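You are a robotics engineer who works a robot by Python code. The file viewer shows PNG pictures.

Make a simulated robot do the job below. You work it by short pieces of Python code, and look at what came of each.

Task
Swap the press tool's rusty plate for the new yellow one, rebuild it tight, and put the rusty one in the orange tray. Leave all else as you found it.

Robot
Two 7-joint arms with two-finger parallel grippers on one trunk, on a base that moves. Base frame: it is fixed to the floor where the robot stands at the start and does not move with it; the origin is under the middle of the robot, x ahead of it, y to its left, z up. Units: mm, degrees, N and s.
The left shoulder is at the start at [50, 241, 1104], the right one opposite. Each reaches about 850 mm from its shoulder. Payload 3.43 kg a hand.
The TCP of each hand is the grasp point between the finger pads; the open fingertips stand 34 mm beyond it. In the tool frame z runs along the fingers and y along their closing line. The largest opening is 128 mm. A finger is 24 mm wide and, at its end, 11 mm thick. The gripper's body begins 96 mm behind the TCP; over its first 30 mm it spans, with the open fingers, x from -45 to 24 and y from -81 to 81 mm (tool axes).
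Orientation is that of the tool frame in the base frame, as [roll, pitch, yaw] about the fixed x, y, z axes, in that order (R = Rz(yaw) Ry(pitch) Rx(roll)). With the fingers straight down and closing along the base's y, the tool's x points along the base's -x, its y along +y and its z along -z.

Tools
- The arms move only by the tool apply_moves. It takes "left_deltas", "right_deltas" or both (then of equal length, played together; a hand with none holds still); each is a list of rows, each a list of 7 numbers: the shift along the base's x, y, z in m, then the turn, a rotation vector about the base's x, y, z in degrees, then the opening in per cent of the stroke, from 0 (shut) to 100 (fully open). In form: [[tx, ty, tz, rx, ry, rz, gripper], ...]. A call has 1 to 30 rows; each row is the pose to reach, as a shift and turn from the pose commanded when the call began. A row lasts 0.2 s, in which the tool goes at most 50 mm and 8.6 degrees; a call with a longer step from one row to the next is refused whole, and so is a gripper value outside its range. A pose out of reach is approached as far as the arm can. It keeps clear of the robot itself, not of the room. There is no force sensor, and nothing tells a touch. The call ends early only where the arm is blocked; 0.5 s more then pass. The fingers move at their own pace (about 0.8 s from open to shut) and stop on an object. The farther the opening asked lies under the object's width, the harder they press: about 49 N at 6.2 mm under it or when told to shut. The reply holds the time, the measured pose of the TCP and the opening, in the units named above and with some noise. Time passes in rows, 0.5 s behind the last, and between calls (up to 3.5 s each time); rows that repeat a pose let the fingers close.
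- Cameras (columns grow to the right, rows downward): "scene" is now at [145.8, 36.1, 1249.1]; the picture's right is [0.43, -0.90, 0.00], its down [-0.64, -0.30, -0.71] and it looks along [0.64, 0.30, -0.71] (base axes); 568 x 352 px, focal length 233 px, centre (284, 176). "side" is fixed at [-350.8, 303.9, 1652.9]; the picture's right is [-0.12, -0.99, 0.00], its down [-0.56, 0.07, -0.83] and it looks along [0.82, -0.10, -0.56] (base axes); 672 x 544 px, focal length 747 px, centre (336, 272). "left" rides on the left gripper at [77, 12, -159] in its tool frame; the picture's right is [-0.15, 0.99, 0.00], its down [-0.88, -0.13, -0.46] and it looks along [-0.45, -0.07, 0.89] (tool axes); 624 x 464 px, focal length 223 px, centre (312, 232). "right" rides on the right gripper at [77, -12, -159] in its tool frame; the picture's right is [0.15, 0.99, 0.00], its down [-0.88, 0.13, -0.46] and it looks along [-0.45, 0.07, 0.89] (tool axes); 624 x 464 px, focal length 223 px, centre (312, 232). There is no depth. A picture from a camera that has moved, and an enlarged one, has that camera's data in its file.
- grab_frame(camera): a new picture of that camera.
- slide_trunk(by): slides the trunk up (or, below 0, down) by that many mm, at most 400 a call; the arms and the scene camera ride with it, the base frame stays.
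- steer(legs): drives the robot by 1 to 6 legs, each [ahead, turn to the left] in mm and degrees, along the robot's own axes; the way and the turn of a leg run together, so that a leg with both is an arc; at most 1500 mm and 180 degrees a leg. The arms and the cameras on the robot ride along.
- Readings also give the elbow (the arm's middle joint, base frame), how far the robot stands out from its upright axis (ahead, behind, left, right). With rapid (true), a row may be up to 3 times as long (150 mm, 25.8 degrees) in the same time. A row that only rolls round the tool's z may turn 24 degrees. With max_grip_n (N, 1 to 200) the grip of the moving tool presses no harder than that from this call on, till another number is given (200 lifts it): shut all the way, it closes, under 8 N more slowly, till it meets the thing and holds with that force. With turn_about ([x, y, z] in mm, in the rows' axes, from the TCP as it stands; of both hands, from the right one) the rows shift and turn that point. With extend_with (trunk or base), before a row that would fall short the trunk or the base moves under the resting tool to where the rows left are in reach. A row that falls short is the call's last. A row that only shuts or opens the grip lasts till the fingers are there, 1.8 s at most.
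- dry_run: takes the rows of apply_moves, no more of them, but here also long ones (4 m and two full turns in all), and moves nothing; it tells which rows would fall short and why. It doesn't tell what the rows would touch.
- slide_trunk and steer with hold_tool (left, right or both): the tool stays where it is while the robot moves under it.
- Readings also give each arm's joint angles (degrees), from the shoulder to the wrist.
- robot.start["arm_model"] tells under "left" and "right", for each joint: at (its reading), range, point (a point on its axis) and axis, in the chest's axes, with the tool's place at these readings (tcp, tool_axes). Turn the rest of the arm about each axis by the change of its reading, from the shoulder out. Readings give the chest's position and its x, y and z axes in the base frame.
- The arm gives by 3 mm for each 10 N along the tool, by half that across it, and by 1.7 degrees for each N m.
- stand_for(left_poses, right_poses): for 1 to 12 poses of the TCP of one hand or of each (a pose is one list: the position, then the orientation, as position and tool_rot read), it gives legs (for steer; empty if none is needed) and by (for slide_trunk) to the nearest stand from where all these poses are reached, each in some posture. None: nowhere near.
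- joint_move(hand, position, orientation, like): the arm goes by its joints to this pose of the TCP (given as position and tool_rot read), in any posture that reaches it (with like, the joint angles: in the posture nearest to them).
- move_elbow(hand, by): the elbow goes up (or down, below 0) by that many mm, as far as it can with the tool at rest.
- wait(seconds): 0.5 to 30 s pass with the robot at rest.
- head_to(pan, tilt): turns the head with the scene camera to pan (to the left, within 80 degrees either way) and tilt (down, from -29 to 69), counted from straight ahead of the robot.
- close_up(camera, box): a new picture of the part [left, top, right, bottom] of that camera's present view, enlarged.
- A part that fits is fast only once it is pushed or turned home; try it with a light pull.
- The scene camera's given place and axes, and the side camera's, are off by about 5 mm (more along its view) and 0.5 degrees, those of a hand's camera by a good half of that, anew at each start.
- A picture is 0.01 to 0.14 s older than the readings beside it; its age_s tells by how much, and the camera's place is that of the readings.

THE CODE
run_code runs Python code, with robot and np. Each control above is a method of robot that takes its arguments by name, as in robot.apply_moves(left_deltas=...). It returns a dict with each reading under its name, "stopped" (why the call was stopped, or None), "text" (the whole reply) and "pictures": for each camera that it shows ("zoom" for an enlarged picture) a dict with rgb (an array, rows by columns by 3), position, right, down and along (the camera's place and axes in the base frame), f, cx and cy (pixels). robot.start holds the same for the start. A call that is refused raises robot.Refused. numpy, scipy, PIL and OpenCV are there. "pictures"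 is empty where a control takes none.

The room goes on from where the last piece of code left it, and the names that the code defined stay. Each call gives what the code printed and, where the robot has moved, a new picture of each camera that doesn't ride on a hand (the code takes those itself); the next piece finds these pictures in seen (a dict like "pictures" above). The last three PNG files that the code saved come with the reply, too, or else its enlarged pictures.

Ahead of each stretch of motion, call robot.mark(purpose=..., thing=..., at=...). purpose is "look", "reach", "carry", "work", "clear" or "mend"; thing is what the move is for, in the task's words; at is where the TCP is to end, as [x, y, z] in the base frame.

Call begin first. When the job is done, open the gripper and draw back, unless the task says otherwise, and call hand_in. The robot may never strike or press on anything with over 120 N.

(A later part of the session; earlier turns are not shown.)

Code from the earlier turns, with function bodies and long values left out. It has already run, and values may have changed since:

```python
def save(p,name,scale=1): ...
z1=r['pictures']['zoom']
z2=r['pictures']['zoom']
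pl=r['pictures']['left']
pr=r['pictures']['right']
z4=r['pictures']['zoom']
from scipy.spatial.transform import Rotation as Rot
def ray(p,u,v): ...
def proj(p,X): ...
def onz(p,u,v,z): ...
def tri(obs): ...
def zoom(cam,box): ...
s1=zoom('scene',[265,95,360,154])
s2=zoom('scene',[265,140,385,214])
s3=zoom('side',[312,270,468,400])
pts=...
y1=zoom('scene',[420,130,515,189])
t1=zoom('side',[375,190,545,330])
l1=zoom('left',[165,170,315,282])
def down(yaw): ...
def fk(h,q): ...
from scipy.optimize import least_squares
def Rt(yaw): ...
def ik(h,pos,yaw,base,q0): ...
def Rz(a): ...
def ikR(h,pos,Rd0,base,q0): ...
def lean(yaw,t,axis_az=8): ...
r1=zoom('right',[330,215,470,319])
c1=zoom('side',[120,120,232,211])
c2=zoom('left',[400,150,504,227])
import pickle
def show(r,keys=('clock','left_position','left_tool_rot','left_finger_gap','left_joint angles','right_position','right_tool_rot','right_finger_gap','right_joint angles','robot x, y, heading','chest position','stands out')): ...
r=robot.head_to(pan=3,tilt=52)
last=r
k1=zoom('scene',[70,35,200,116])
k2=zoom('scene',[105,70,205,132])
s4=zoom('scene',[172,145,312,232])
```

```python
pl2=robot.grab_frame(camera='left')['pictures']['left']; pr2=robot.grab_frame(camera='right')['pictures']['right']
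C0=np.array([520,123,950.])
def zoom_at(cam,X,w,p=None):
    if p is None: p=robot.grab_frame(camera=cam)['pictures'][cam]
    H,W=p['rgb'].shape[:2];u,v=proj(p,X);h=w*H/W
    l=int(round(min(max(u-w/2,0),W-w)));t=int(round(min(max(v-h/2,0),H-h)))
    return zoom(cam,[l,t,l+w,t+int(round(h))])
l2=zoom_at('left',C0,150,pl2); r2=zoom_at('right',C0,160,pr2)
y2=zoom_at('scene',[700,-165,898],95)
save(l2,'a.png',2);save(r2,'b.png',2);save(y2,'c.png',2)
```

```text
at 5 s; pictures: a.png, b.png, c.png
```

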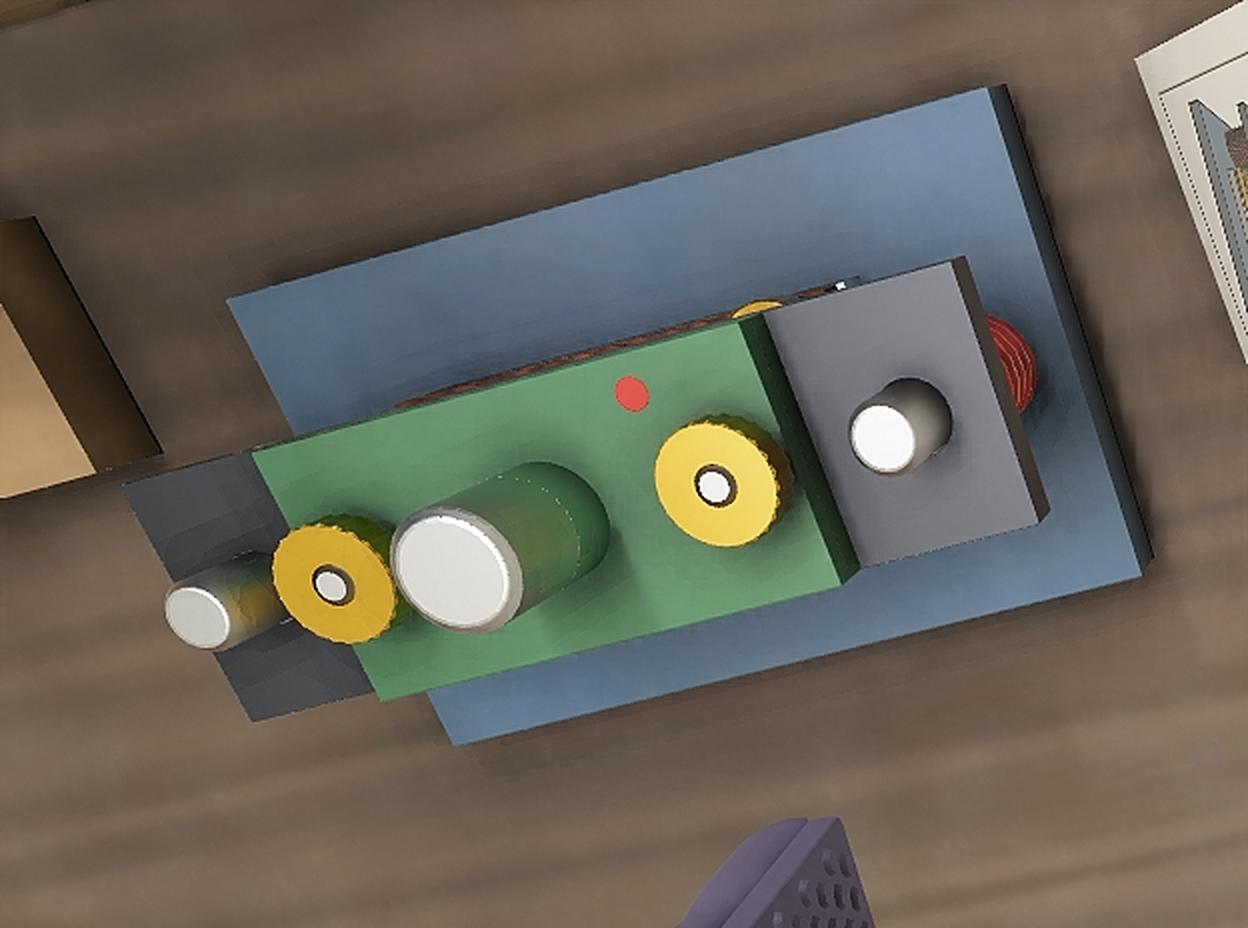

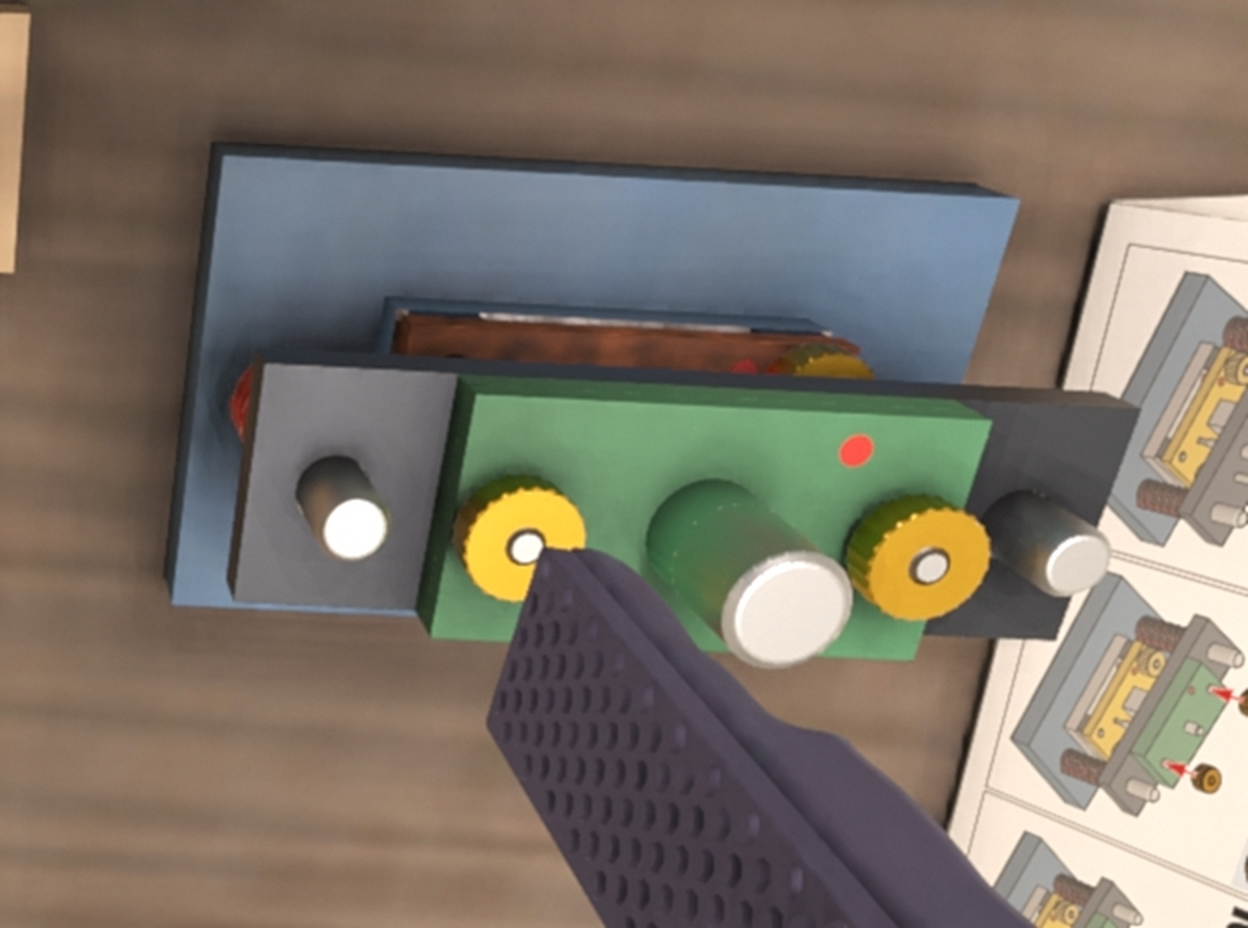

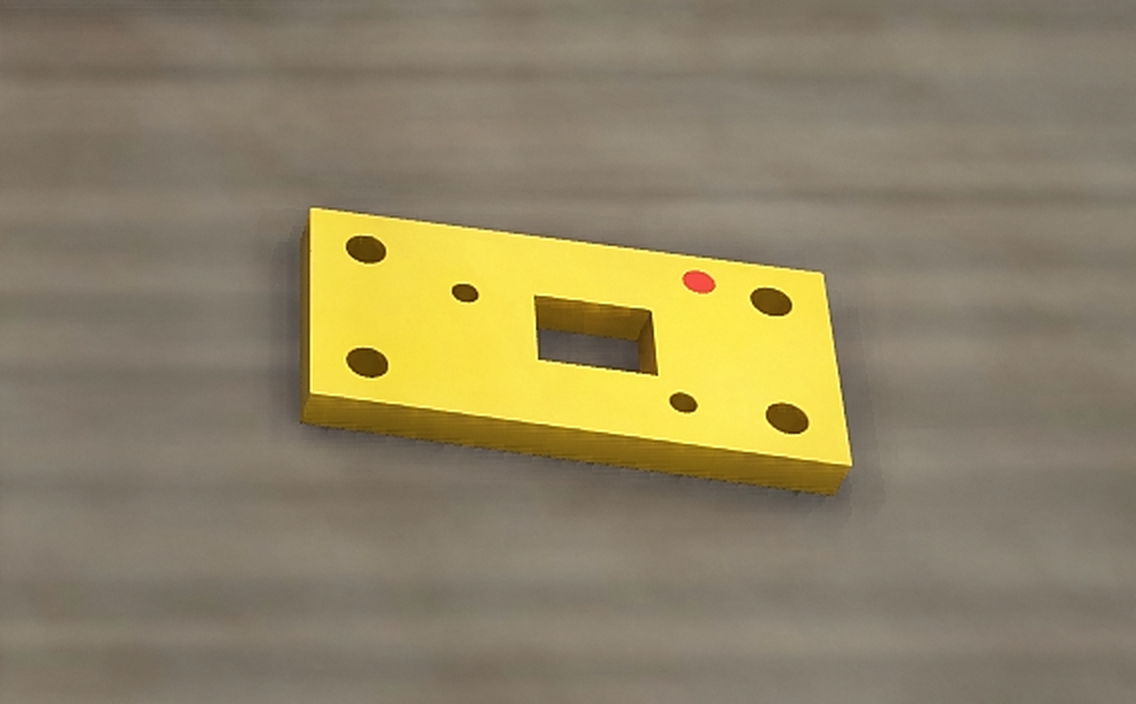

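```python
PAR={}  # name -> [value, prior mean, prior sigma]
def addp(n,v,s): 
    if n not in PAR: PAR[n]=[float(v),float(v),float(s)]
for c,(st,sr) in dict(scene=(5,.5),side=(5,.5),left=(3,.3),right=(3,.3)).items():
    for i in range(3): addp(f'{c}_t{i}',0,st*(1.6 if i==2 else 1)); addp(f'{c}_r{i}',0,sr)
for n,v in dict(px=520,py=123,pz=888,pyaw=8,bw=60,bl=99,bh=21,dw=27,dl=54,dh=35,rb=41,rt=51,kw=27,kl=95,kb=82,kt=95,gt=111,sh=157,pil=76,pilh=121,sx=17,sy=42,ust=126,lst=66,dow=54,
                yx=695,yy=-162,yyaw=175).items(): addp(n,v,30)
def P(g,x,y,z):
    a=np.radians(g['pyaw']);c,s=np.cos(a),np.sin(a)
    return np.array([g['px']+c*x-s*y,g['py']+s*x+c*y,g['pz']+z])
def Y(g,x,y,z):
    a=np.radians(g['yyaw']);c,s=np.cos(a),np.sin(a)
    return np.array([g['yx']+c*x-s*y,g['yy']+s*x+c*y,g['pz']+z])
SG=dict(FL=(-1,1),FR=(-1,-1),BL=(1,1),BR=(1,-1))
MP={}
for k,(a_,b_) in SG.items():
    for nm,w,l,z in [('base %s top','bw','bl','bh'),('base %s bot','bw','bl',None),('die %s bot','dw','dl','bh'),('die %s top','dw','dl','dh'),('rust %s bot','dw','dl','rb'),('rust %s top','dw','dl','rt'),
                     ('black %s bot','kw','kl','kb'),('black %s top','kw','kl','kt'),('green %s bot','dw','dl','kt'),('green %s top','dw','dl','gt')]:
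        MP[nm%k]=(lambda g,a_=a_,b_=b_,w=w,l=l,z=z:P(g,a_*g[w],b_*g[l],g[z] if z else 0))
    MP['yel %s top'%k]=(lambda g,a_=a_,b_=b_:Y(g,a_*g['dw'],b_*g['dl'],g['rt']-g['rb']))
    MP['yel %s bot'%k]=(lambda g,a_=a_,b_=b_:Y(g,a_*g['dw'],b_*g['dl'],0))
    MP['yel %s hole'%k]=(lambda g,a_=a_,b_=b_:Y(g,a_*g['sx'],b_*g['sy'],g['rt']-g['rb']))
MP['shank top']=lambda g:P(g,0,0,g['sh'])
MP['Lpillar top']=lambda g:P(g,0,g['pil'],g['pilh']);MP['Rpillar top']=lambda g:P(g,0,-g['pil'],g['pilh'])
addp('usy',42,10)
MP['Lstud top']=lambda g:P(g,0,g['usy'],g['ust']);MP['Rstud top']=lambda g:P(g,0,-g['usy'],g['ust'])
MP['low stud']=lambda g:P(g,-g['sx'],g['sy'],g['lst']);MP['low stud2']=lambda g:P(g,g['sx'],-g['sy'],g['lst'])
MP['dowel']=lambda g:P(g,-g['sx'],-g['sy'],g['dow']);MP['dowel2']=lambda g:P(g,g['sx'],g['sy'],g['dow'])
OBS=[]
def camR(p): 
    M=np.array([p['right'],p['down'],p['along']],float).T;U,_,V=np.linalg.svd(M);return U@V
def addobs(p,cam,grp,scale,d,sig=0.8):
    for i in range(3): addp(f'{grp}_n{i}',0,0.5 if cam!='side' else .01); addp(f'{grp}_m{i}',0,0.05 if cam!='side' else .001)
    meta=dict(position=np.array(p['position'],float),R=camR(p),f=p['f'],cx=p['cx'],cy=p['cy'])
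    OBS.append((meta,cam,grp,[(k,np.array(uv)/scale) for k,uv in d.items()],sig))
def campose(g,pos,Rc,cam,grp=None):
    t=pos+Rc@np.array([g[f'{cam}_t{i}'] for i in range(3)])
    R=Rc@Rot.from_rotvec(np.radians([g[f'{cam}_r{i}'] for i in range(3)])).as_matrix()
    if grp and f'{grp}_n0' in g:
        t=t+np.array([g[f'{grp}_n{i}'] for i in range(3)]);R=Rot.from_rotvec(np.radians([g[f'{grp}_m{i}'] for i in range(3)])).as_matrix()@R
    return t,R
def G(): return {k:v[0] for k,v in PAR.items()}
def fix(p,cam,grp=None):
    t,R=campose(G(),np.array(p['position'],float),camR(p),cam,grp)
    q=dict(p);q.update(position=t,right=R[:,0],down=R[:,1],along=R[:,2]);return q
def solve(verbose=True):
    names=list(PAR);x0=np.array([PAR[n][0] for n in names]);mu=np.array([PAR[n][1] for n in names]);sg=np.array([PAR[n][2] for n in names])
    def f(x,det=False):
        g=dict(zip(names,x));out=[];lab=[];cache={}
        for m,cam,grp,pts,sig in OBS:
            t,R=campose(g,m['position'],m['R'],cam,grp)
            for k,uv in pts:
                if k not in cache: cache[k]=MP[k](g)
                X=(cache[k]-t)@R
                out.append((np.array([m['cx'],m['cy']])+m['f']*X[:2]/X[2]-uv)/sig);lab.append((grp,k))
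        if det: return out,lab
        e=np.concatenate(out); e=np.sign(e)*np.sqrt(2*4*(np.sqrt(1+e*e/4)-1))
        return np.r_[e,(x-mu)/sg]
    s=least_squares(f,x0,x_scale=np.minimum(sg,1))
    cov=np.linalg.inv(s.jac.T@s.jac);global SD
    SD=dict(zip(names,np.sqrt(np.diag(cov))))
    for n,v in zip(names,s.x): PAR[n][0]=v
    out,lab=f(s.x,True)
    print('rms',np.sqrt(np.mean(np.square(out))),'n',len(out))
    for o,l in zip(out,lab):
        if np.abs(o).max()>2.5: print('  outlier',l,o)
    if verbose: print('; '.join(f'{n}={PAR[n][0]:.2f}±{SD[n]:.2f}' for n in names if '_n' not in n and '_m' not in n))
for pic,cam,grp in [(s1,'scene','sc0'),(s2,'scene','sc0'),(s3,'side','sd')]:
    addobs(pic,cam,grp,2,{k:(u,v) for k,o in pts.items() for p,u,v in o if p is pic and k in MP})
addobs(l1,'left','l0',2,{'Lpillar top':(839,652),'Lstud top':(662,716),'black FL top':(901,444),'black BL top':(996,676),'black FR top':(28,687),'base FL top':(910,175),'base FL bot':(923,147),'base FR top':(119,410),'base FR bot':(161,376),'base BL top':(1081,619),'green BL top':(793,769),'green FL top':(681,538),'die FL bot':(778,358)})
addobs(r1,'right','r0',2,{'base FR top':(157,220),'base FR bot':(143,171),'base FL top':(1128,219),'base FL bot':(1072,170),'die FR bot':(360,353),'die FR top':(373,387),'rust FR top':(392,433),'dowel':(446,480),'black FR top':(219,575),'black FR bot':(208,531),'green FR top':(480,636)},1.0)
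addobs(s4,'scene','sc1',2.4,{'shank top':(617,103),'Lpillar top':(217,244),'Rpillar top':(1071,226),'Lstud top':(401,220),'Rstud top':(878,209),'black FL top':(124,453),'black FL bot':(147,493),'black FR top':(1176,426),'black FR bot':(1173,465),'black BR top':(1161,197),'black BL top':(186,219),'green FL top':(332,394),'green FR top':(948,380),'green BL top':(379,162),'green BR top':(948,150),'base FL top':(195,791),'base FL bot':(224,836),'base FR top':(1186,761),'base FR bot':(1183,807),'dowel':(901,508),'die FL bot':(440,642),'die FR bot':(963,627)})
addobs(l2,'left','l1',2,{'shank top':(452,571),'Lpillar top':(883,437),'Rpillar top':(197,616),'Lstud top':(714,486),'Rstud top':(331,586),'black FL top':(951,262),'black BL top':(1038,524),'black FR top':(122,486),'black BR top':(252,721),'green FL top':(736,320),'green BL top':(841,584),'green FR top':(252,452),'green BR top':(382,701),'base FL top':(987,88),'base BL top':(1142,575),'base BR top':(455,746),'base FR top':(226,300),'base FL bot':(1005,84),'base BL bot':(1154,557)})
addobs(r2,'right','r1',2,{'shank top':(787,612),'Lpillar top':(1076,564),'Rpillar top':(355,528),'Lstud top':(931,567),'Rstud top':(527,548),'black FL top':(1139,408),'black BL top':(1055,638),'black FR top':(264,364),'black BR top':(236,600),'green FL top':(991,420),'green BL top':(913,659),'green FR top':(475,394),'green BR top':(432,637),'base FL top':(1019,199),'base FR top':(223,155),'base BR top':(173,604),'base FR bot':(212,143),'base FL bot':(976,184)},1.0)
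addobs(y1,'scene','sc0',2,{'yel FR top':(239,168),'yel FL top':(856,340),'yel BL top':(872,511),'yel BR top':(216,318),'yel FR hole':(299,213),'yel BR hole':(287,305),'yel FL hole':(787,351),'yel BL hole':(794,454),'yel BR bot':(195,353),'yel BL bot':(838,548)})
addobs(y2,'scene','sc1',2,{'yel FR top':(310,208),'yel FL top':(823,273),'yel BL top':(852,465),'yel BR top':(310,393),'yel FR hole':(366,249),'yel BR hole':(367,362),'yel FL hole':(771,301),'yel BL hole':(787,418),'yel BR bot':(301,422),'yel BL bot':(834,494)})
addobs(t1,'side','sd',2,{'yel FR top':(945,630)})
solve()
```

```text
rms 0.5367382317532134 n 157
scene_t0=-2.28±1.56; scene_r0=-0.26±0.11; scene_t1=4.81±1.81; scene_r1=0.13±0.11; scene_t2=1.62±2.33; scene_r2=-0.50±0.11; side_t0=-1.22±2.54; side_r0=0.02±0.10; side_t1=-0.47±2.58; side_r1=-0.12±0.13; side_t2=-2.74±3.19; side_r2=-0.02±0.09; left_t0=-0.85±1.82; left_r0=-0.07±0.08; left_t1=1.11±1.78; left_r1=0.16±0.10; left_t2=-1.17±2.47; left_r2=0.14±0.13; right_t0=-1.47±1.65; right_r0=-0.04±0.12; right_t1=2.26±1.72; right_r1=-0.07±0.12; right_t2=3.98±2.48; right_r2=0.09±0.13; px=525.25±1.75; py=123.71±1.68; pz=882.94±2.69; pyaw=8.35±0.14; bw=59.80±0.19; bl=99.66±0.30; bh=21.52±0.23; dw=27.63±0.11; dl=54.71±0.17; dh=35.25±0.31; rb=41.48±0.29; rt=51.00±0.31; kw=27.73±0.12; kl=96.68±0.29; kb=81.68±0.37; kt=95.08±0.37; gt=111.10±0.42; sh=156.23±0.55; pil=77.82±0.25; pilh=120.45±0.45; sx=16.92±0.18; sy=42.91±0.15; ust=126.28±0.46; lst=66.28±0.42; dow=52.35±0.39; yx=701.41±2.11; yy=-166.09±1.95; yyaw=176.18±0.17; usy=42.88±0.16
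at 5 s; pictures: none, as the robot has not moved
```

```python
def Tm(r,h): return np.array(r[h+'_position'],float),Rot.from_euler('xyz',r[h+'_tool_rot'],degrees=True).as_matrix()
for r_,p,h in [(robot.start,pl,'left'),(last,pl2,'left'),(robot.start,pr,'right'),(last,pr2,'right')]:
    t,R=Tm(r_,h);print(h,R.T@(p['position']-t),Rot.from_matrix(R.T@camR(p)).as_euler('xyz',degrees=True))
def tipzoom(h,p,r_,sgn,w=70):
    t,R=Tm(r_,h);return zoom_at(h,t+R@np.array([0,sgn*r_[h+'_finger_gap']/2,30]),w,p)
tz={}
for h,p in (('left',pl2),('right',pr2)):
    for sgn in (-1,1): tz[h,sgn]=tipzoom(h,p,last,sgn,104)
def side_by_side(ps,name,scale=1):
    im=np.hstack([p['rgb'] if isinstance(p,dict) else p for p in ps]);save(dict(rgb=im),name,scale)
side_by_side([tz['left',-1],tz['left',1]],'a.png',1.5);side_by_side([tz['right',-1],tz['right',1]],'b.png',1.5)
for k,p in tz.items():
    t,R=Tm(last,k[0]);q=fix(p,k[0])
    print(k,[ (proj(q,t+R@np.array([x,k[1]*64,34]))*1.5+[936*(k[1]>0),0]).round() for x in (-12,12)])
```

```text
left [  76.28    9.23 -158.9 ] [-27.1   -0.02  98.3 ]
left [  76.03   11.24 -158.23] [-27.08  -0.06  98.42]
right [  76.9  -11.1 -158.2] [-27.21   0.06  81.62]
right [  77.89  -11.24 -157.9 ] [-27.12   0.12  81.62]
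('left', -1) [array([515., 420.]), array([451., 214.])]
('left', 1) [array([1386.,  428.]), array([1384.,  204.])]
('right', -1) [array([486., 415.]), array([487., 186.])]
('right', 1) [array([1393.,  414.]), array([1459.,  203.])]
at 5 s; pictures: a.png, b.png
```

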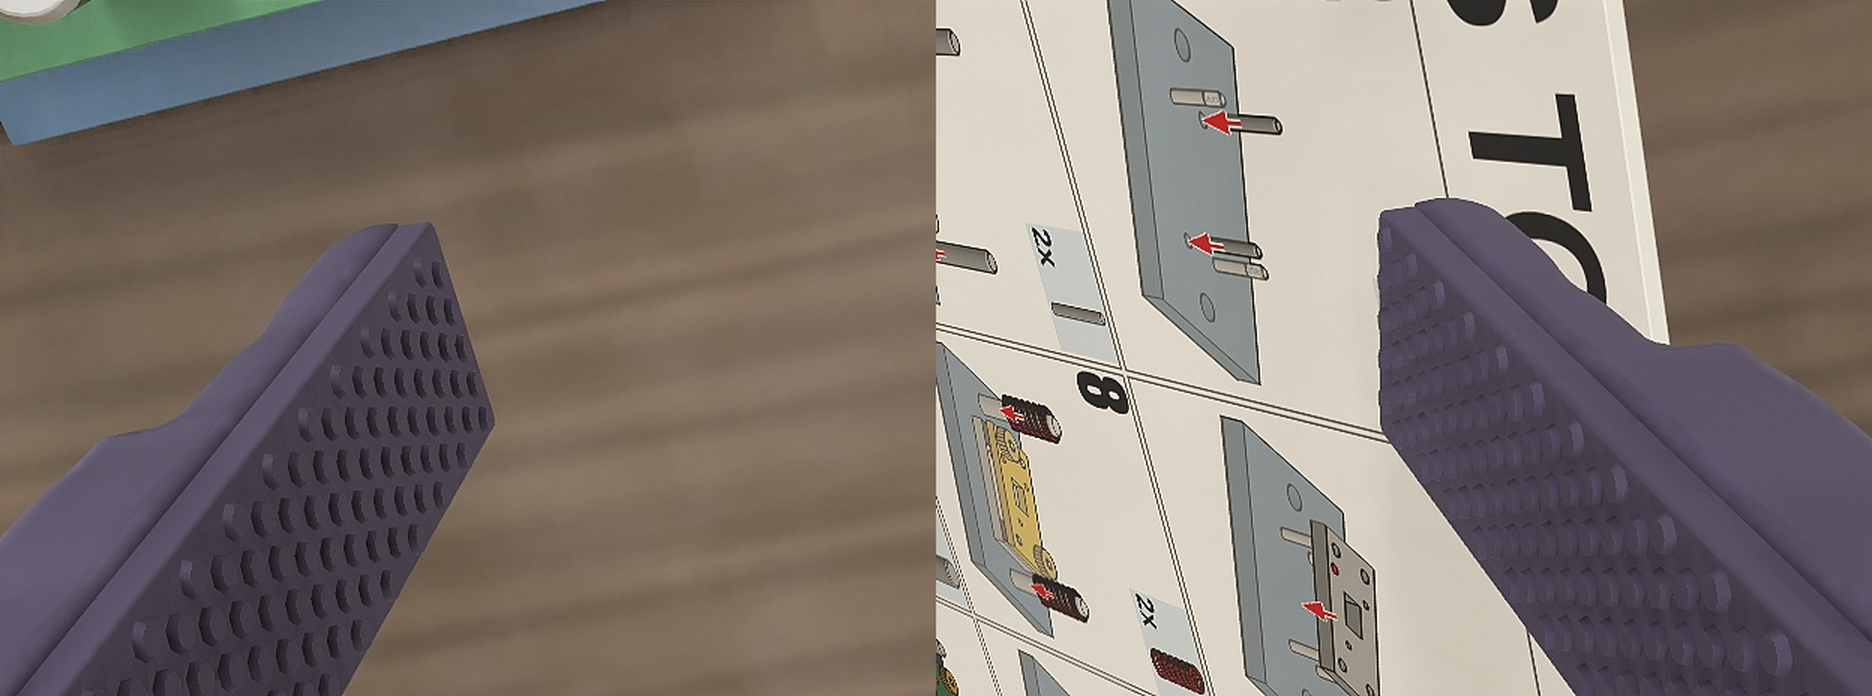

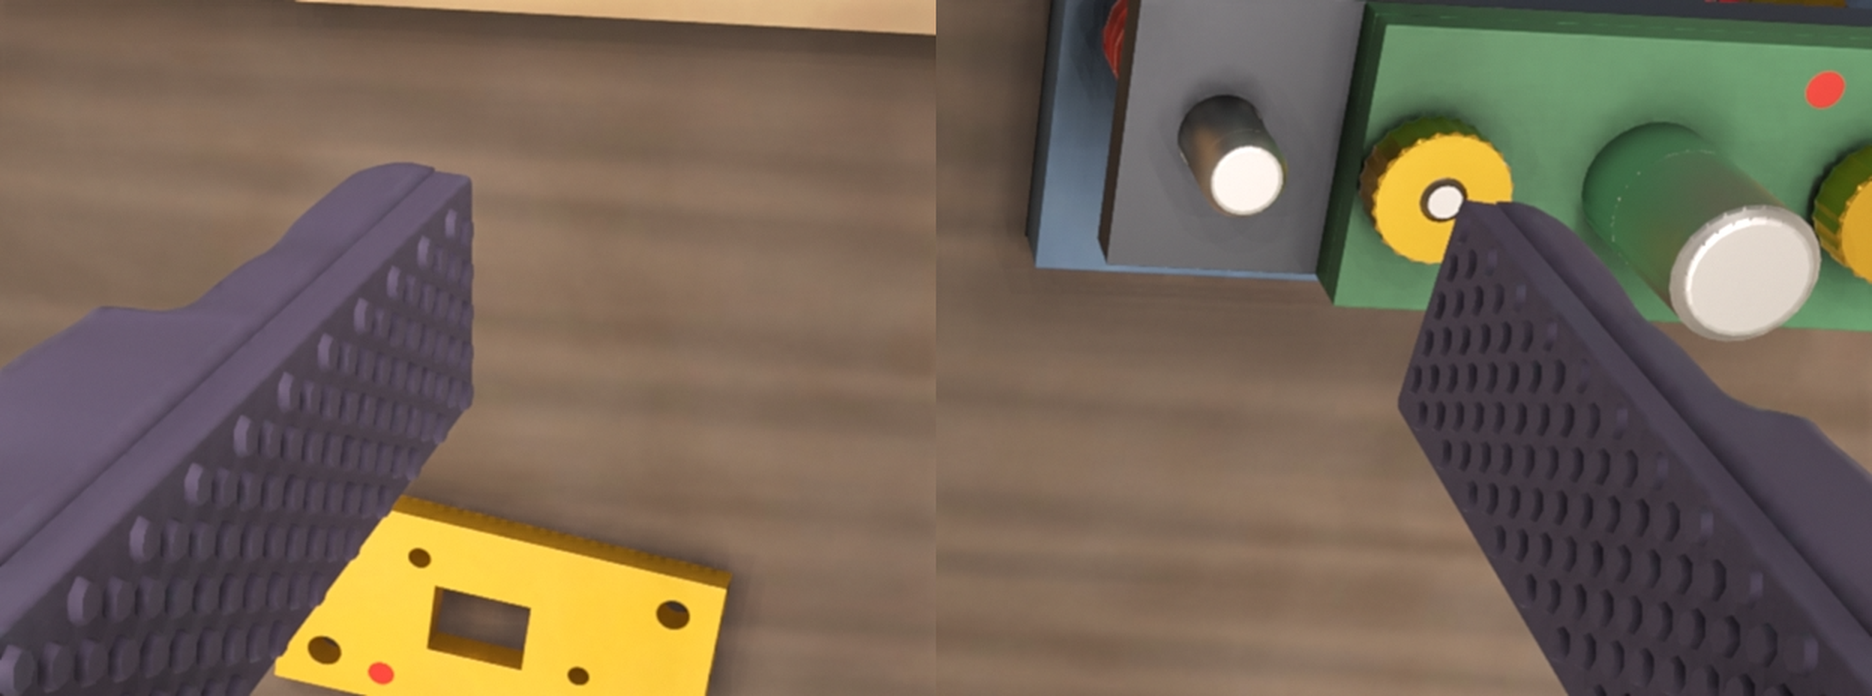

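```python
MNT={'left':(np.array([77,11.4,-158.6]),Rot.from_euler('xyz',[-27.12,0,98.37],degrees=True).as_matrix()),
     'right':(np.array([77,-11.4,-158.6]),Rot.from_euler('xyz',[-27.12,0,81.63],degrees=True).as_matrix())}
def intool(p,h):
    q=dict(p);t,R=MNT[h];q.update(position=t,right=R[:,0],down=R[:,1],along=R[:,2]);return q
addp('fx',11.5,1);addp('fo',0.8,0.8);addp('fz',33.7,0.6)
for sx_ in (-1,1):
    for sy_ in (-1,1): MP[f'tip{sx_}{sy_}']=(lambda g,a=sx_,b=sy_:np.array([a*g['fx'],b*(64+g['fo']),g['fz']]))
for h in('left','right'):
    for i in range(3): addp(f'T{h}_n{i}',0,0.3);addp(f'T{h}_m{i}',0,0.03)
addobs(intool(tz['left',-1],'left'),'left','Tleft',1.5,{'tip-1-1':(494,422),'tip1-1':(431,223)},1.5)
addobs(intool(tz['left',1],'left'),'left','Tleft',1.5,{'tip-11':(1380-936,428),'tip11':(1381-936,211)},1.5)
addobs(intool(tz['right',-1],'right'),'right','Tright',1.5,{'tip-1-1':(472,404),'tip1-1':(472,177)},1.5)
addobs(intool(tz['right',1],'right'),'right','Tright',1.5,{'tip-11':(1398-936,405),'tip11':(1463-936,201)},1.5)
addobs(tz['right',-1],'right','r1',1.5,{'yel BR top':(727,589),'yel BR bot':(732,573),'yel BR hole':(673,614),'yel FL hole':(324,650),'yel FL top':(275,674)} if False else {},1.0)
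for k in ['yel FL top','yel FR top','yel BL top','yel BR top','yel FL hole','yel FR hole','yel BL hole','yel BR hole']:
    print(k,proj(fix(tz['right',-1],'right','r1'),MP[k](G()))*1.5)
OBS.pop()
addobs(tz['right',-1],'right','r1',1.5,{'yel BR top':(727,589),'yel BR bot':(732,573),'yel BR hole':(673,614),'yel FL hole':(324,650),'yel FL top':(275,674)},1.0)
# average the camera places with the TCP readings
def avgpos(p,r_,h):
    t,R=Tm(r_,h);return (np.array(p['position'])+t+R@MNT[h][0])/2
for m,cam,grp,_,_ in OBS:
    if grp in('l0','r0'): m['position']=avgpos(dict(position=m['position']),robot.start,cam)
    if grp in('l1','r1'): m['position']=avgpos(dict(position=m['position']),last,cam)
solve()
```

```text
yel FL top [280.33 673.06]
yel FR top [693.25 764.77]
yel BL top [297.26 487.67]
yel BR top [729.26 588.46]
yel FL hole [329.42 648.79]
yel FR hole [656.04 722.01]
yel BL hole [341.1 535.9]
yel BR hole [676.88 613.48]
rms 0.5332644537372861 n 170
scene_t0=-3.81±0.73; scene_r0=-0.23±0.09; scene_t1=5.11±1.06; scene_r1=0.18±0.08; scene_t2=1.67±1.71; scene_r2=-0.50±0.07; side_t0=-3.18±1.85; side_r0=0.06±0.10; side_t1=0.50±2.05; side_r1=-0.09±0.10; side_t2=-3.76±2.39; side_r2=-0.01±0.06; left_t0=0.23±0.45; left_r0=-0.08±0.08; left_t1=1.34±0.53; left_r1=0.14±0.08; left_t2=-0.67±1.77; left_r2=0.15±0.07; right_t0=-0.73±0.46; right_r0=-0.02±0.11; right_t1=2.13±0.60; right_r1=0.03±0.08; right_t2=4.78±1.74; right_r2=0.08±0.07; px=525.34±0.75; py=124.99±0.41; pz=882.43±1.76; pyaw=8.34±0.07; bw=59.86±0.14; bl=99.76±0.19; bh=21.52±0.22; dw=27.67±0.09; dl=54.79±0.11; dh=35.25±0.29; rb=41.48±0.28; rt=51.03±0.29; kw=27.75±0.10; kl=96.79±0.18; kb=81.72±0.32; kt=95.14±0.30; gt=111.15±0.33; sh=156.34±0.42; pil=77.91±0.17; pilh=120.53±0.35; sx=16.98±0.16; sy=42.98±0.12; ust=126.36±0.35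; lst=66.35±0.39; dow=52.40±0.36; yx=701.80±0.99; yy=-165.40±0.78; yyaw=176.15±0.12; usy=42.94±0.12; fx=11.65±0.13; fo=0.79±0.55; fz=33.70±0.59
at 5 s; pictures: none, as the robot has not moved
```

```python
from scipy.interpolate import PchipInterpolator
PYAW=8.34
def Rp(s): return lean(s[3],s[4],PYAW)
CMD={'left':np.array([532.5,312.6,1233.6,183.05,0,128.]),'right':np.array([499.9,-43.2,1195.15,183.0,0,128.])}  # x,y,z,yaw,lean,gap
LOG=[]
def seg(start,wps,v=40,w=7.5,ease=True,nmin=1):
    """flowing path through the waypoints; returns a list of states"""
    W=np.array([start]+[np.array(x,float) for x in wps])
    d=np.diff(W,axis=0)
    cost=np.maximum.reduce([np.linalg.norm(d[:,:3],axis=1)/v,np.hypot(d[:,3],d[:,4])/w,np.full(len(d),1e-3)])
    s=np.r_[0,np.cumsum(cost)]
    f=PchipInterpolator(s,W) if len(W)>2 else (lambda t:W[0]+np.outer(np.atleast_1d(t)/s[-1],d[0]))
    n=max(nmin,int(np.ceil(s[-1]+(1.5 if ease and s[-1]>1 else 0))))
    while True:
        if ease and n>=4:
            sp=np.ones(n);sp[0]=sp[-1]=0.4;sp[1]=sp[-2]=0.85 if n>5 else 1
        else: sp=np.ones(n)
        S=f(np.cumsum(sp)/sp.sum()*s[-1]);D=np.diff(np.vstack([start,S]),axis=0)
        roll=np.abs(D[:,:3]).max()<1e-6 and np.abs(D[:,4]).max()<1e-6 and abs(start[4])<1e-6
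        if np.linalg.norm(D[:,:3],axis=1).max()<=49 and np.hypot(D[:,3],D[:,4]).max()<=(23.5 if roll or w>9 else 8.45): break
        n+=1
    return [x for x in S]
def rows(h,S):
    c=CMD[h];R0=Rp(c);out=[];prev=np.zeros(3)
    for s in S:
        rv=Rot.from_matrix(Rp(s)@R0.T).as_rotvec();n=np.linalg.norm(rv)
        if n>1e-9:
            c_=[rv*(1+k*2*np.pi/n) for k in (-1,0,1)];rv=min(c_,key=lambda x:np.linalg.norm(x-prev))
        prev=rv
        out.append([*((s[:3]-c[:3])/1000),*np.degrees(rv),float(np.clip(s[5]/128*100,0,100))])
    return [[float(x) for x in r] for r in out]
def err(r,h):
    t,R=Tm(r,h);c=CMD[h]
    return t-c[:3],np.degrees(Rot.from_matrix(R@Rp(c).T).as_rotvec())
def run(left=None,right=None,quiet=False,**kw):
    global last
    S={h:list(s) for h,s in (('left',left),('right',right)) if s is not None}
    n=max(len(s) for s in S.values())
    for s in S.values(): s+= [s[-1]]*(n-len(s))
    for i in range(0,n,30):
        r=robot.apply_moves(**{h+'_deltas':rows(h,s[i:i+30]) for h,s in S.items()},**kw);last=r
        for h,s in S.items(): CMD[h]=np.array(s[i:i+30][-1])
        LOG.append(({h:CMD[h].copy() for h in CMD},{k:v for k,v in r.items() if k!='pictures'}))
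        if r['stopped']: print('STOPPED',r['text']);break
    if not quiet:
        for h in S:
            e=err(r,h);print(f"t={r['clock']} {h} cmd {CMD[h]} err {e[0]} rot {e[1]} gap {r[h+'_finger_gap']} q {r[h+'_joint angles']} chest z {r['chest position'][2]}")
    return r
def dry(**S):
    print(robot.dry_run(**{h+'_deltas':rows(h,s) for h,s in S.items()})['text'])
def PP(x,y,z): return P(G(),x,y,z)
gL=PP(0,6.2,113.5);print(gL)
preL=gL+[0,0,62]
S=seg(CMD['left'],[[*(gL+[-4,45,150]),115,16,95],[*preL,98.34,20,84]])
print(len(S));dry(left=S)
dry(left=S+seg(S[-1],[[*gL,98.34,20,84]]))
```

```text
[524.44 131.12 995.93]
14
every row is in reach
every row is in reach
at 5 s; pictures: scene, side
```

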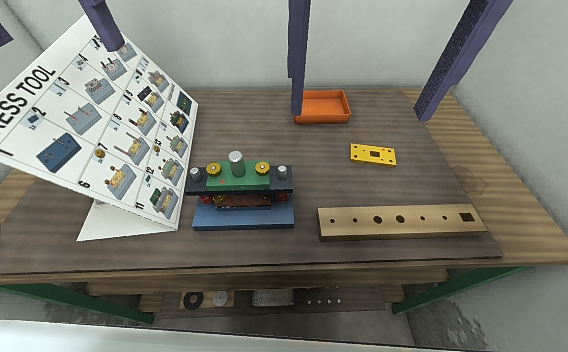

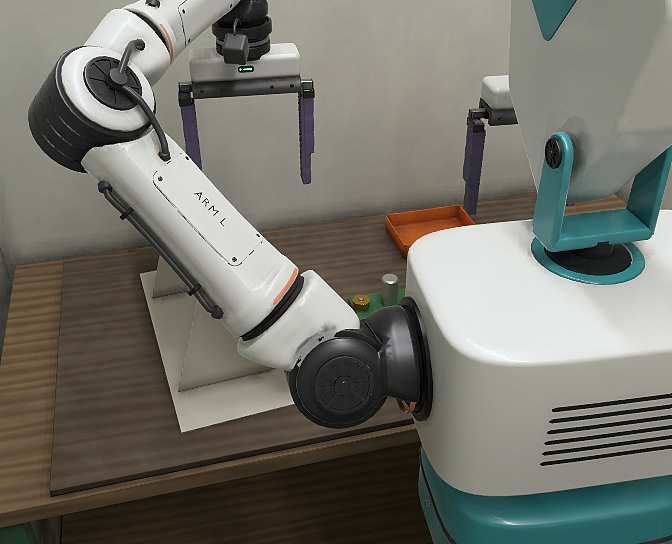

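```python
robot.mark(purpose='reach',thing="press tool's upper half",at=[float(x) for x in gL])
r=run(left=S)
pl3=r['pictures'].get('left') or robot.grab_frame(camera='left')['pictures']['left']
print(r['pictures'].keys())
l3=zoom_at('left',PP(0,10,95),300,pl3); l3b=zoom_at('left',PP(0,40,95),170,pl3)
s5=zoom('scene',[172,135,312,222])
save(l3,'a.png',2);save(l3b,'b.png',2);save(s5,'c.png',2)
```

```text
t=8.2 left cmd [ 524.44  131.12 1057.93   98.34   20.     84.  ] err [-0.34 -0.42 -1.33] rot [-0.1  -0.01 -0.24] gap 89.1 q [-50.3, 136.8, 59.3, 116.0, 123.7, -59.0, -25.9] chest z 1194.0
dict_keys([])
at 8 s; pictures: scene, side, a.png, b.png, c.png
```

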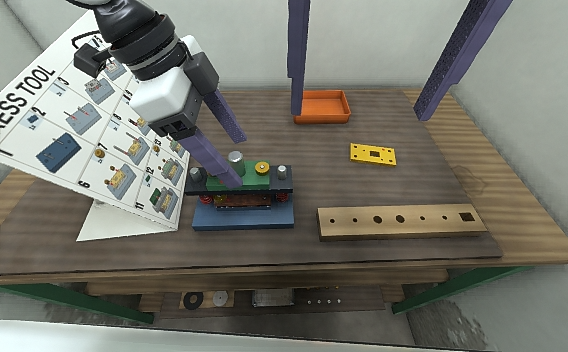

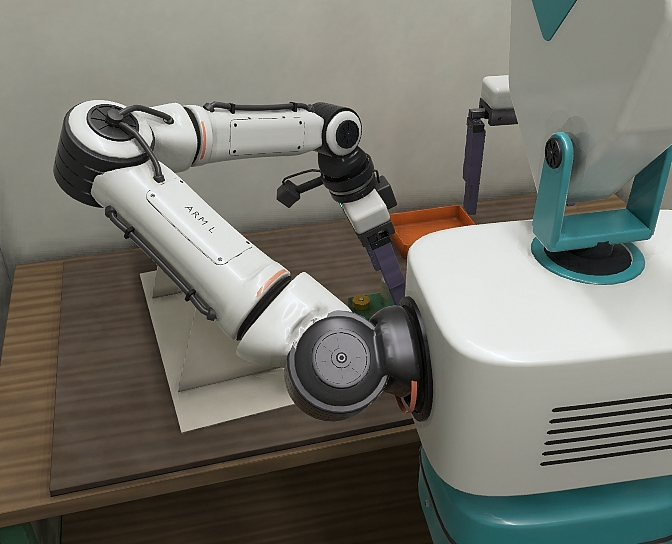

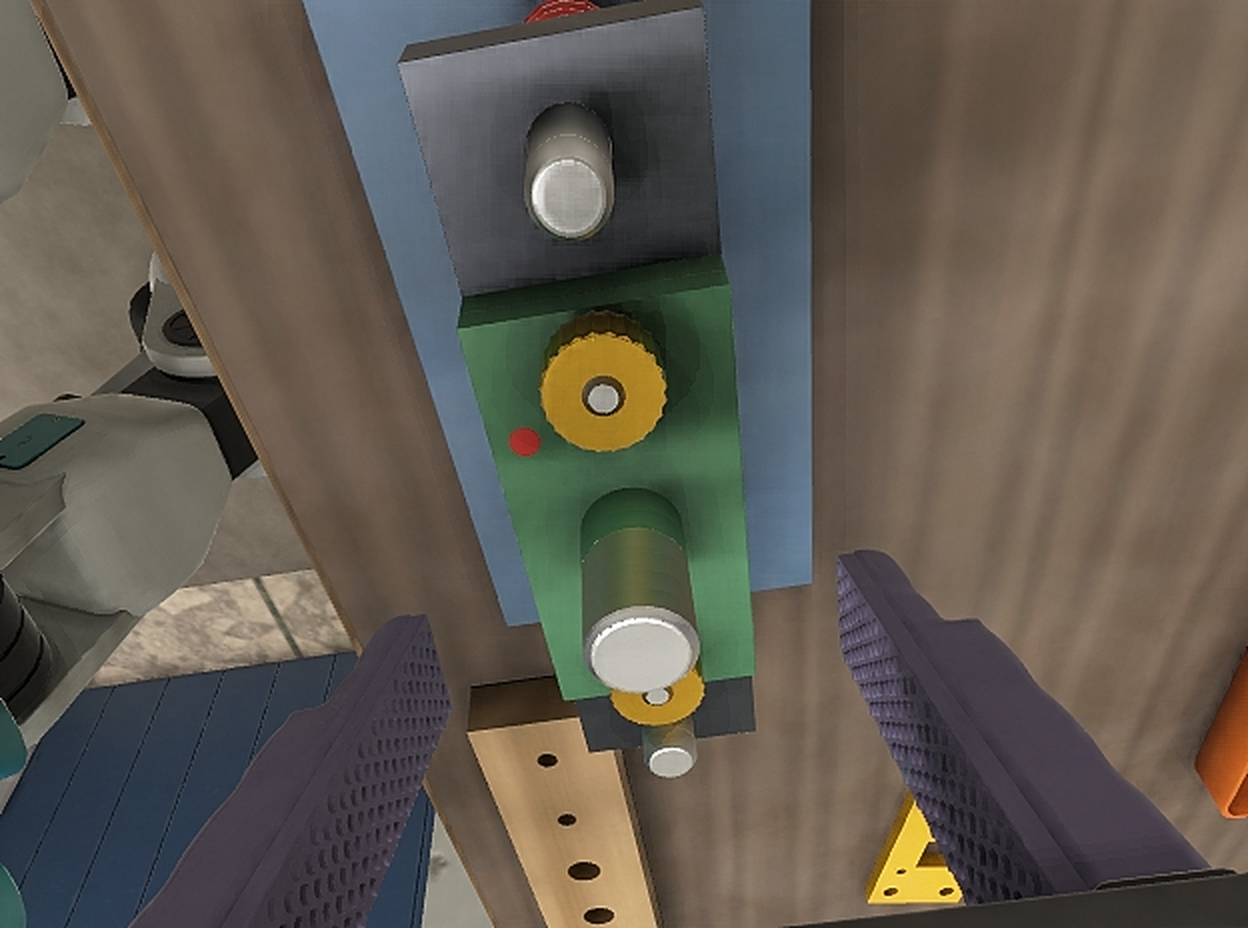

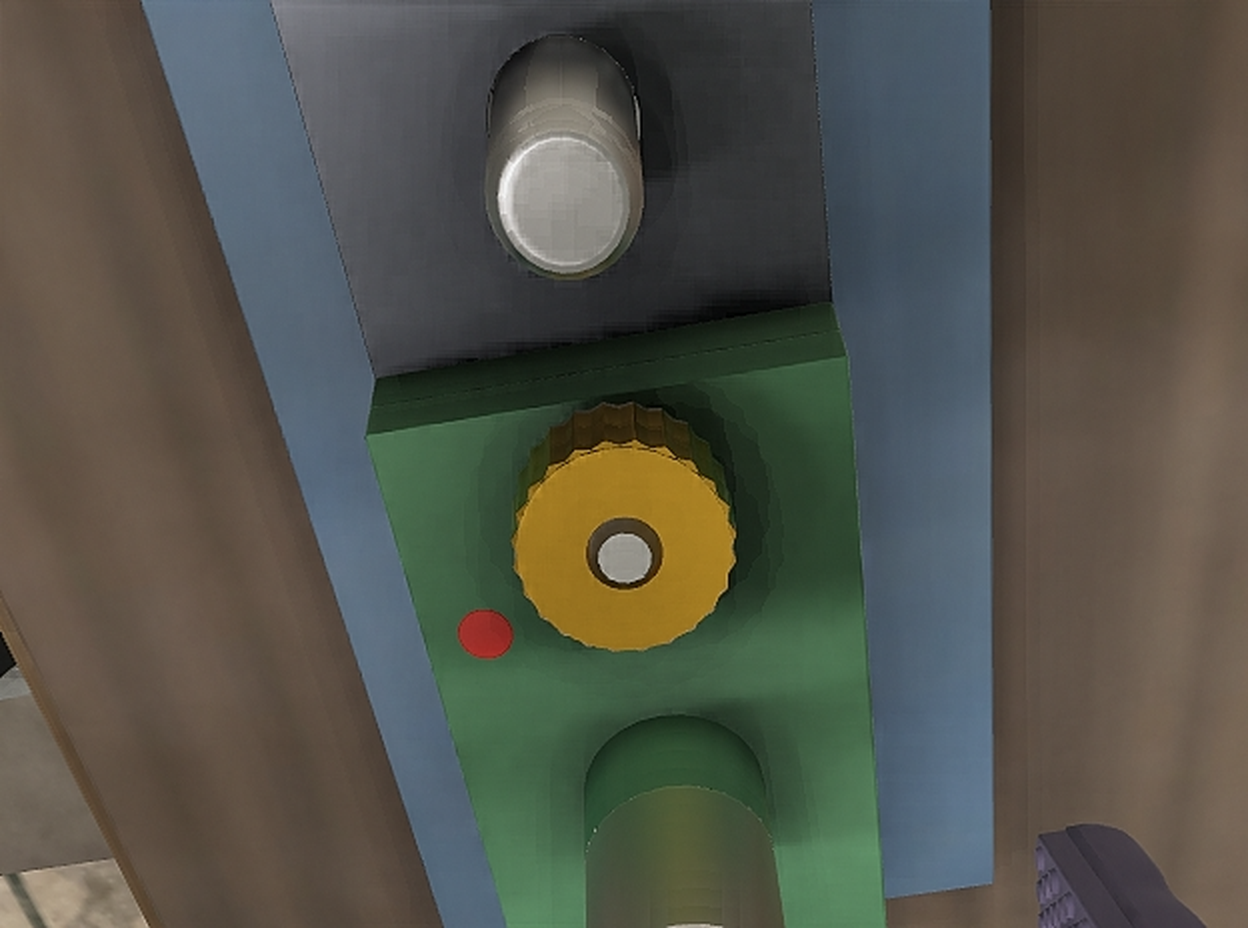

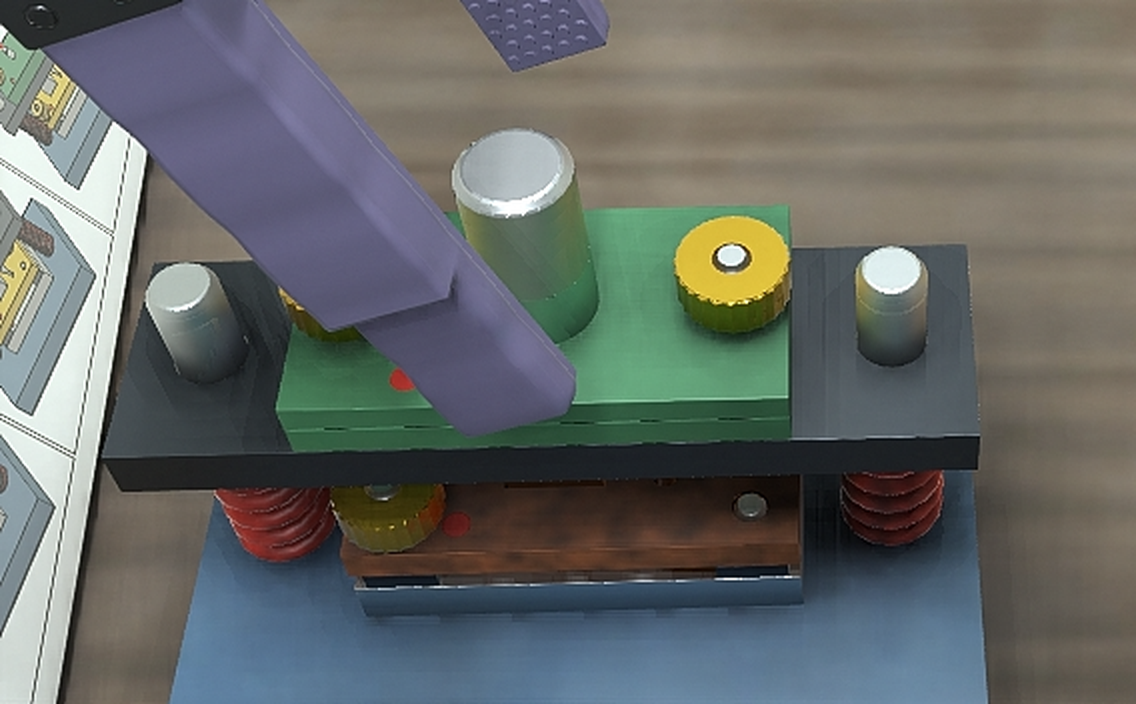

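```python
def hp(p,r_,h):
    q=dict(p);q['position']=avgpos(p,r_,h);return q
addobs(hp(l3,last,'left'),'left','l2',2,{'shank top':(642,653),'Lpillar top':(569,196),'Rpillar top':(671,761),'Lstud top':(603,398),'Rstud top':(657,695),'black FL top':(399,64),'black BL top':(704,8),'black FR top':(589,751),'black BR top':(755,731),'green FL top':(458,330),'green BL top':(730,285),'green FR top':(564,700),'green BR top':(753,677),'base BR top':(812,584),'base FR top':(507,626)})
addobs(hp(l3b,last,'left'),'left','l2',2,{'Lpillar top':(563,204),'Lstud top':(624,558),'green FL top':(366,436),'green BL top':(847,356),'green FL bot':(375,379),'green BL bot':(833,302),'base BR top':(993,884)})
addobs(s5,'scene','sc2',2,{'Lpillar top':(180,286),'Rpillar top':(892,269),'Rstud top':(732,256),'black FL top':(103,459),'black FR top':(980,436),'black BR top':(967,245),'green FR top':(790,398),'green BR top':(790,206),'green FL top':(277,411),'dowel':(750,505),'die FR bot':(803,603)})
solve()
t,R=Tm(last,'left');print(t,pl3['position']-R@MNT['left'][0],[PAR[f'l2_n{i}'][0] for i in range(3)],[PAR[f'l2_m{i}'][0] for i in range(3)])
print(PP(0,6.2,113.5))
```

```text
rms 0.5638179832610507 n 203
scene_t0=-3.59±0.66; scene_r0=-0.21±0.09; scene_t1=5.14±0.89; scene_r1=0.19±0.07; scene_t2=1.81±0.99; scene_r2=-0.49±0.06; side_t0=-3.32±1.82; side_r0=0.08±0.10; side_t1=0.86±1.90; side_r1=-0.07±0.10; side_t2=-3.28±2.03; side_r2=-0.00±0.06; left_t0=-0.03±0.39; left_r0=-0.08±0.07; left_t1=1.43±0.49; left_r1=0.16±0.07; left_t2=-0.77±0.94; left_r2=0.12±0.06; right_t0=-0.79±0.45; right_r0=-0.04±0.11; right_t1=2.14±0.58; right_r1=0.02±0.08; right_t2=4.79±0.99; right_r2=0.09±0.06; px=525.74±0.40; py=124.73±0.37; pz=882.41±1.00; pyaw=8.33±0.07; bw=59.89±0.13; bl=99.77±0.18; bh=21.56±0.22; dw=27.74±0.07;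 dl=54.77±0.10; dh=35.29±0.29; rb=41.52±0.27; rt=51.04±0.28; kw=27.80±0.09; kl=96.78±0.17; kb=81.71±0.31; kt=95.15±0.28; gt=111.17±0.31; sh=156.18±0.40; pil=77.97±0.15; pilh=120.41±0.33; sx=17.01±0.15; sy=42.97±0.11; ust=126.28±0.33; lst=66.33±0.38; dow=52.37±0.35; yx=702.22±0.74; yy=-165.76±0.71; yyaw=176.11±0.12; usy=42.94±0.11; fx=11.65±0.10; fo=0.77±0.31; fz=33.58±0.58
[ 524.1  130.7 1056.6] [ 523.88  132.34 1059.22] [np.float64(-0.4337304492729371), np.float64(0.1994188564443422), np.float64(0.056740999736623395)] [np.float64(0.010398271675881518), np.float64(0.03247507458198511), np.float64(0.02403245703231865)]
[524.84 130.87 995.91]
at 8 s; pictures: none, as the robot has not moved
```

```python
gL=np.array([525.4,130.5,995.9])
S=seg(CMD['left'],[[*gL,98.4,20,84]],v=30)
S+=[np.r_[S[-1][:5],0]]
r=run(left=S)
pl4=robot.grab_frame(camera='left')['pictures']['left']
l4=zoom_at('left',PP(0,35,95),330,pl4)
s6=zoom('scene',[172,135,312,222])
save(l4,'a.png',2);save(s6,'c.png',2)
t,R=Tm(last,'left');print(t,pl4['position']-R@MNT['left'][0])
```

```text
t=10.6 left cmd [525.4 130.5 995.9  98.4  20.    0. ] err [ 0.2  0.4 -1.2] rot [-0.1  -0.03 -0.3 ] gap 56.0 q [-56.0, 138.2, 54.0, 117.9, 116.3, -50.3, -24.4] chest z 1194.0
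[525.6 130.9 994.7] [525.78 130.64 993.92]
at 11 s; pictures: scene, side, a.png, c.png
```

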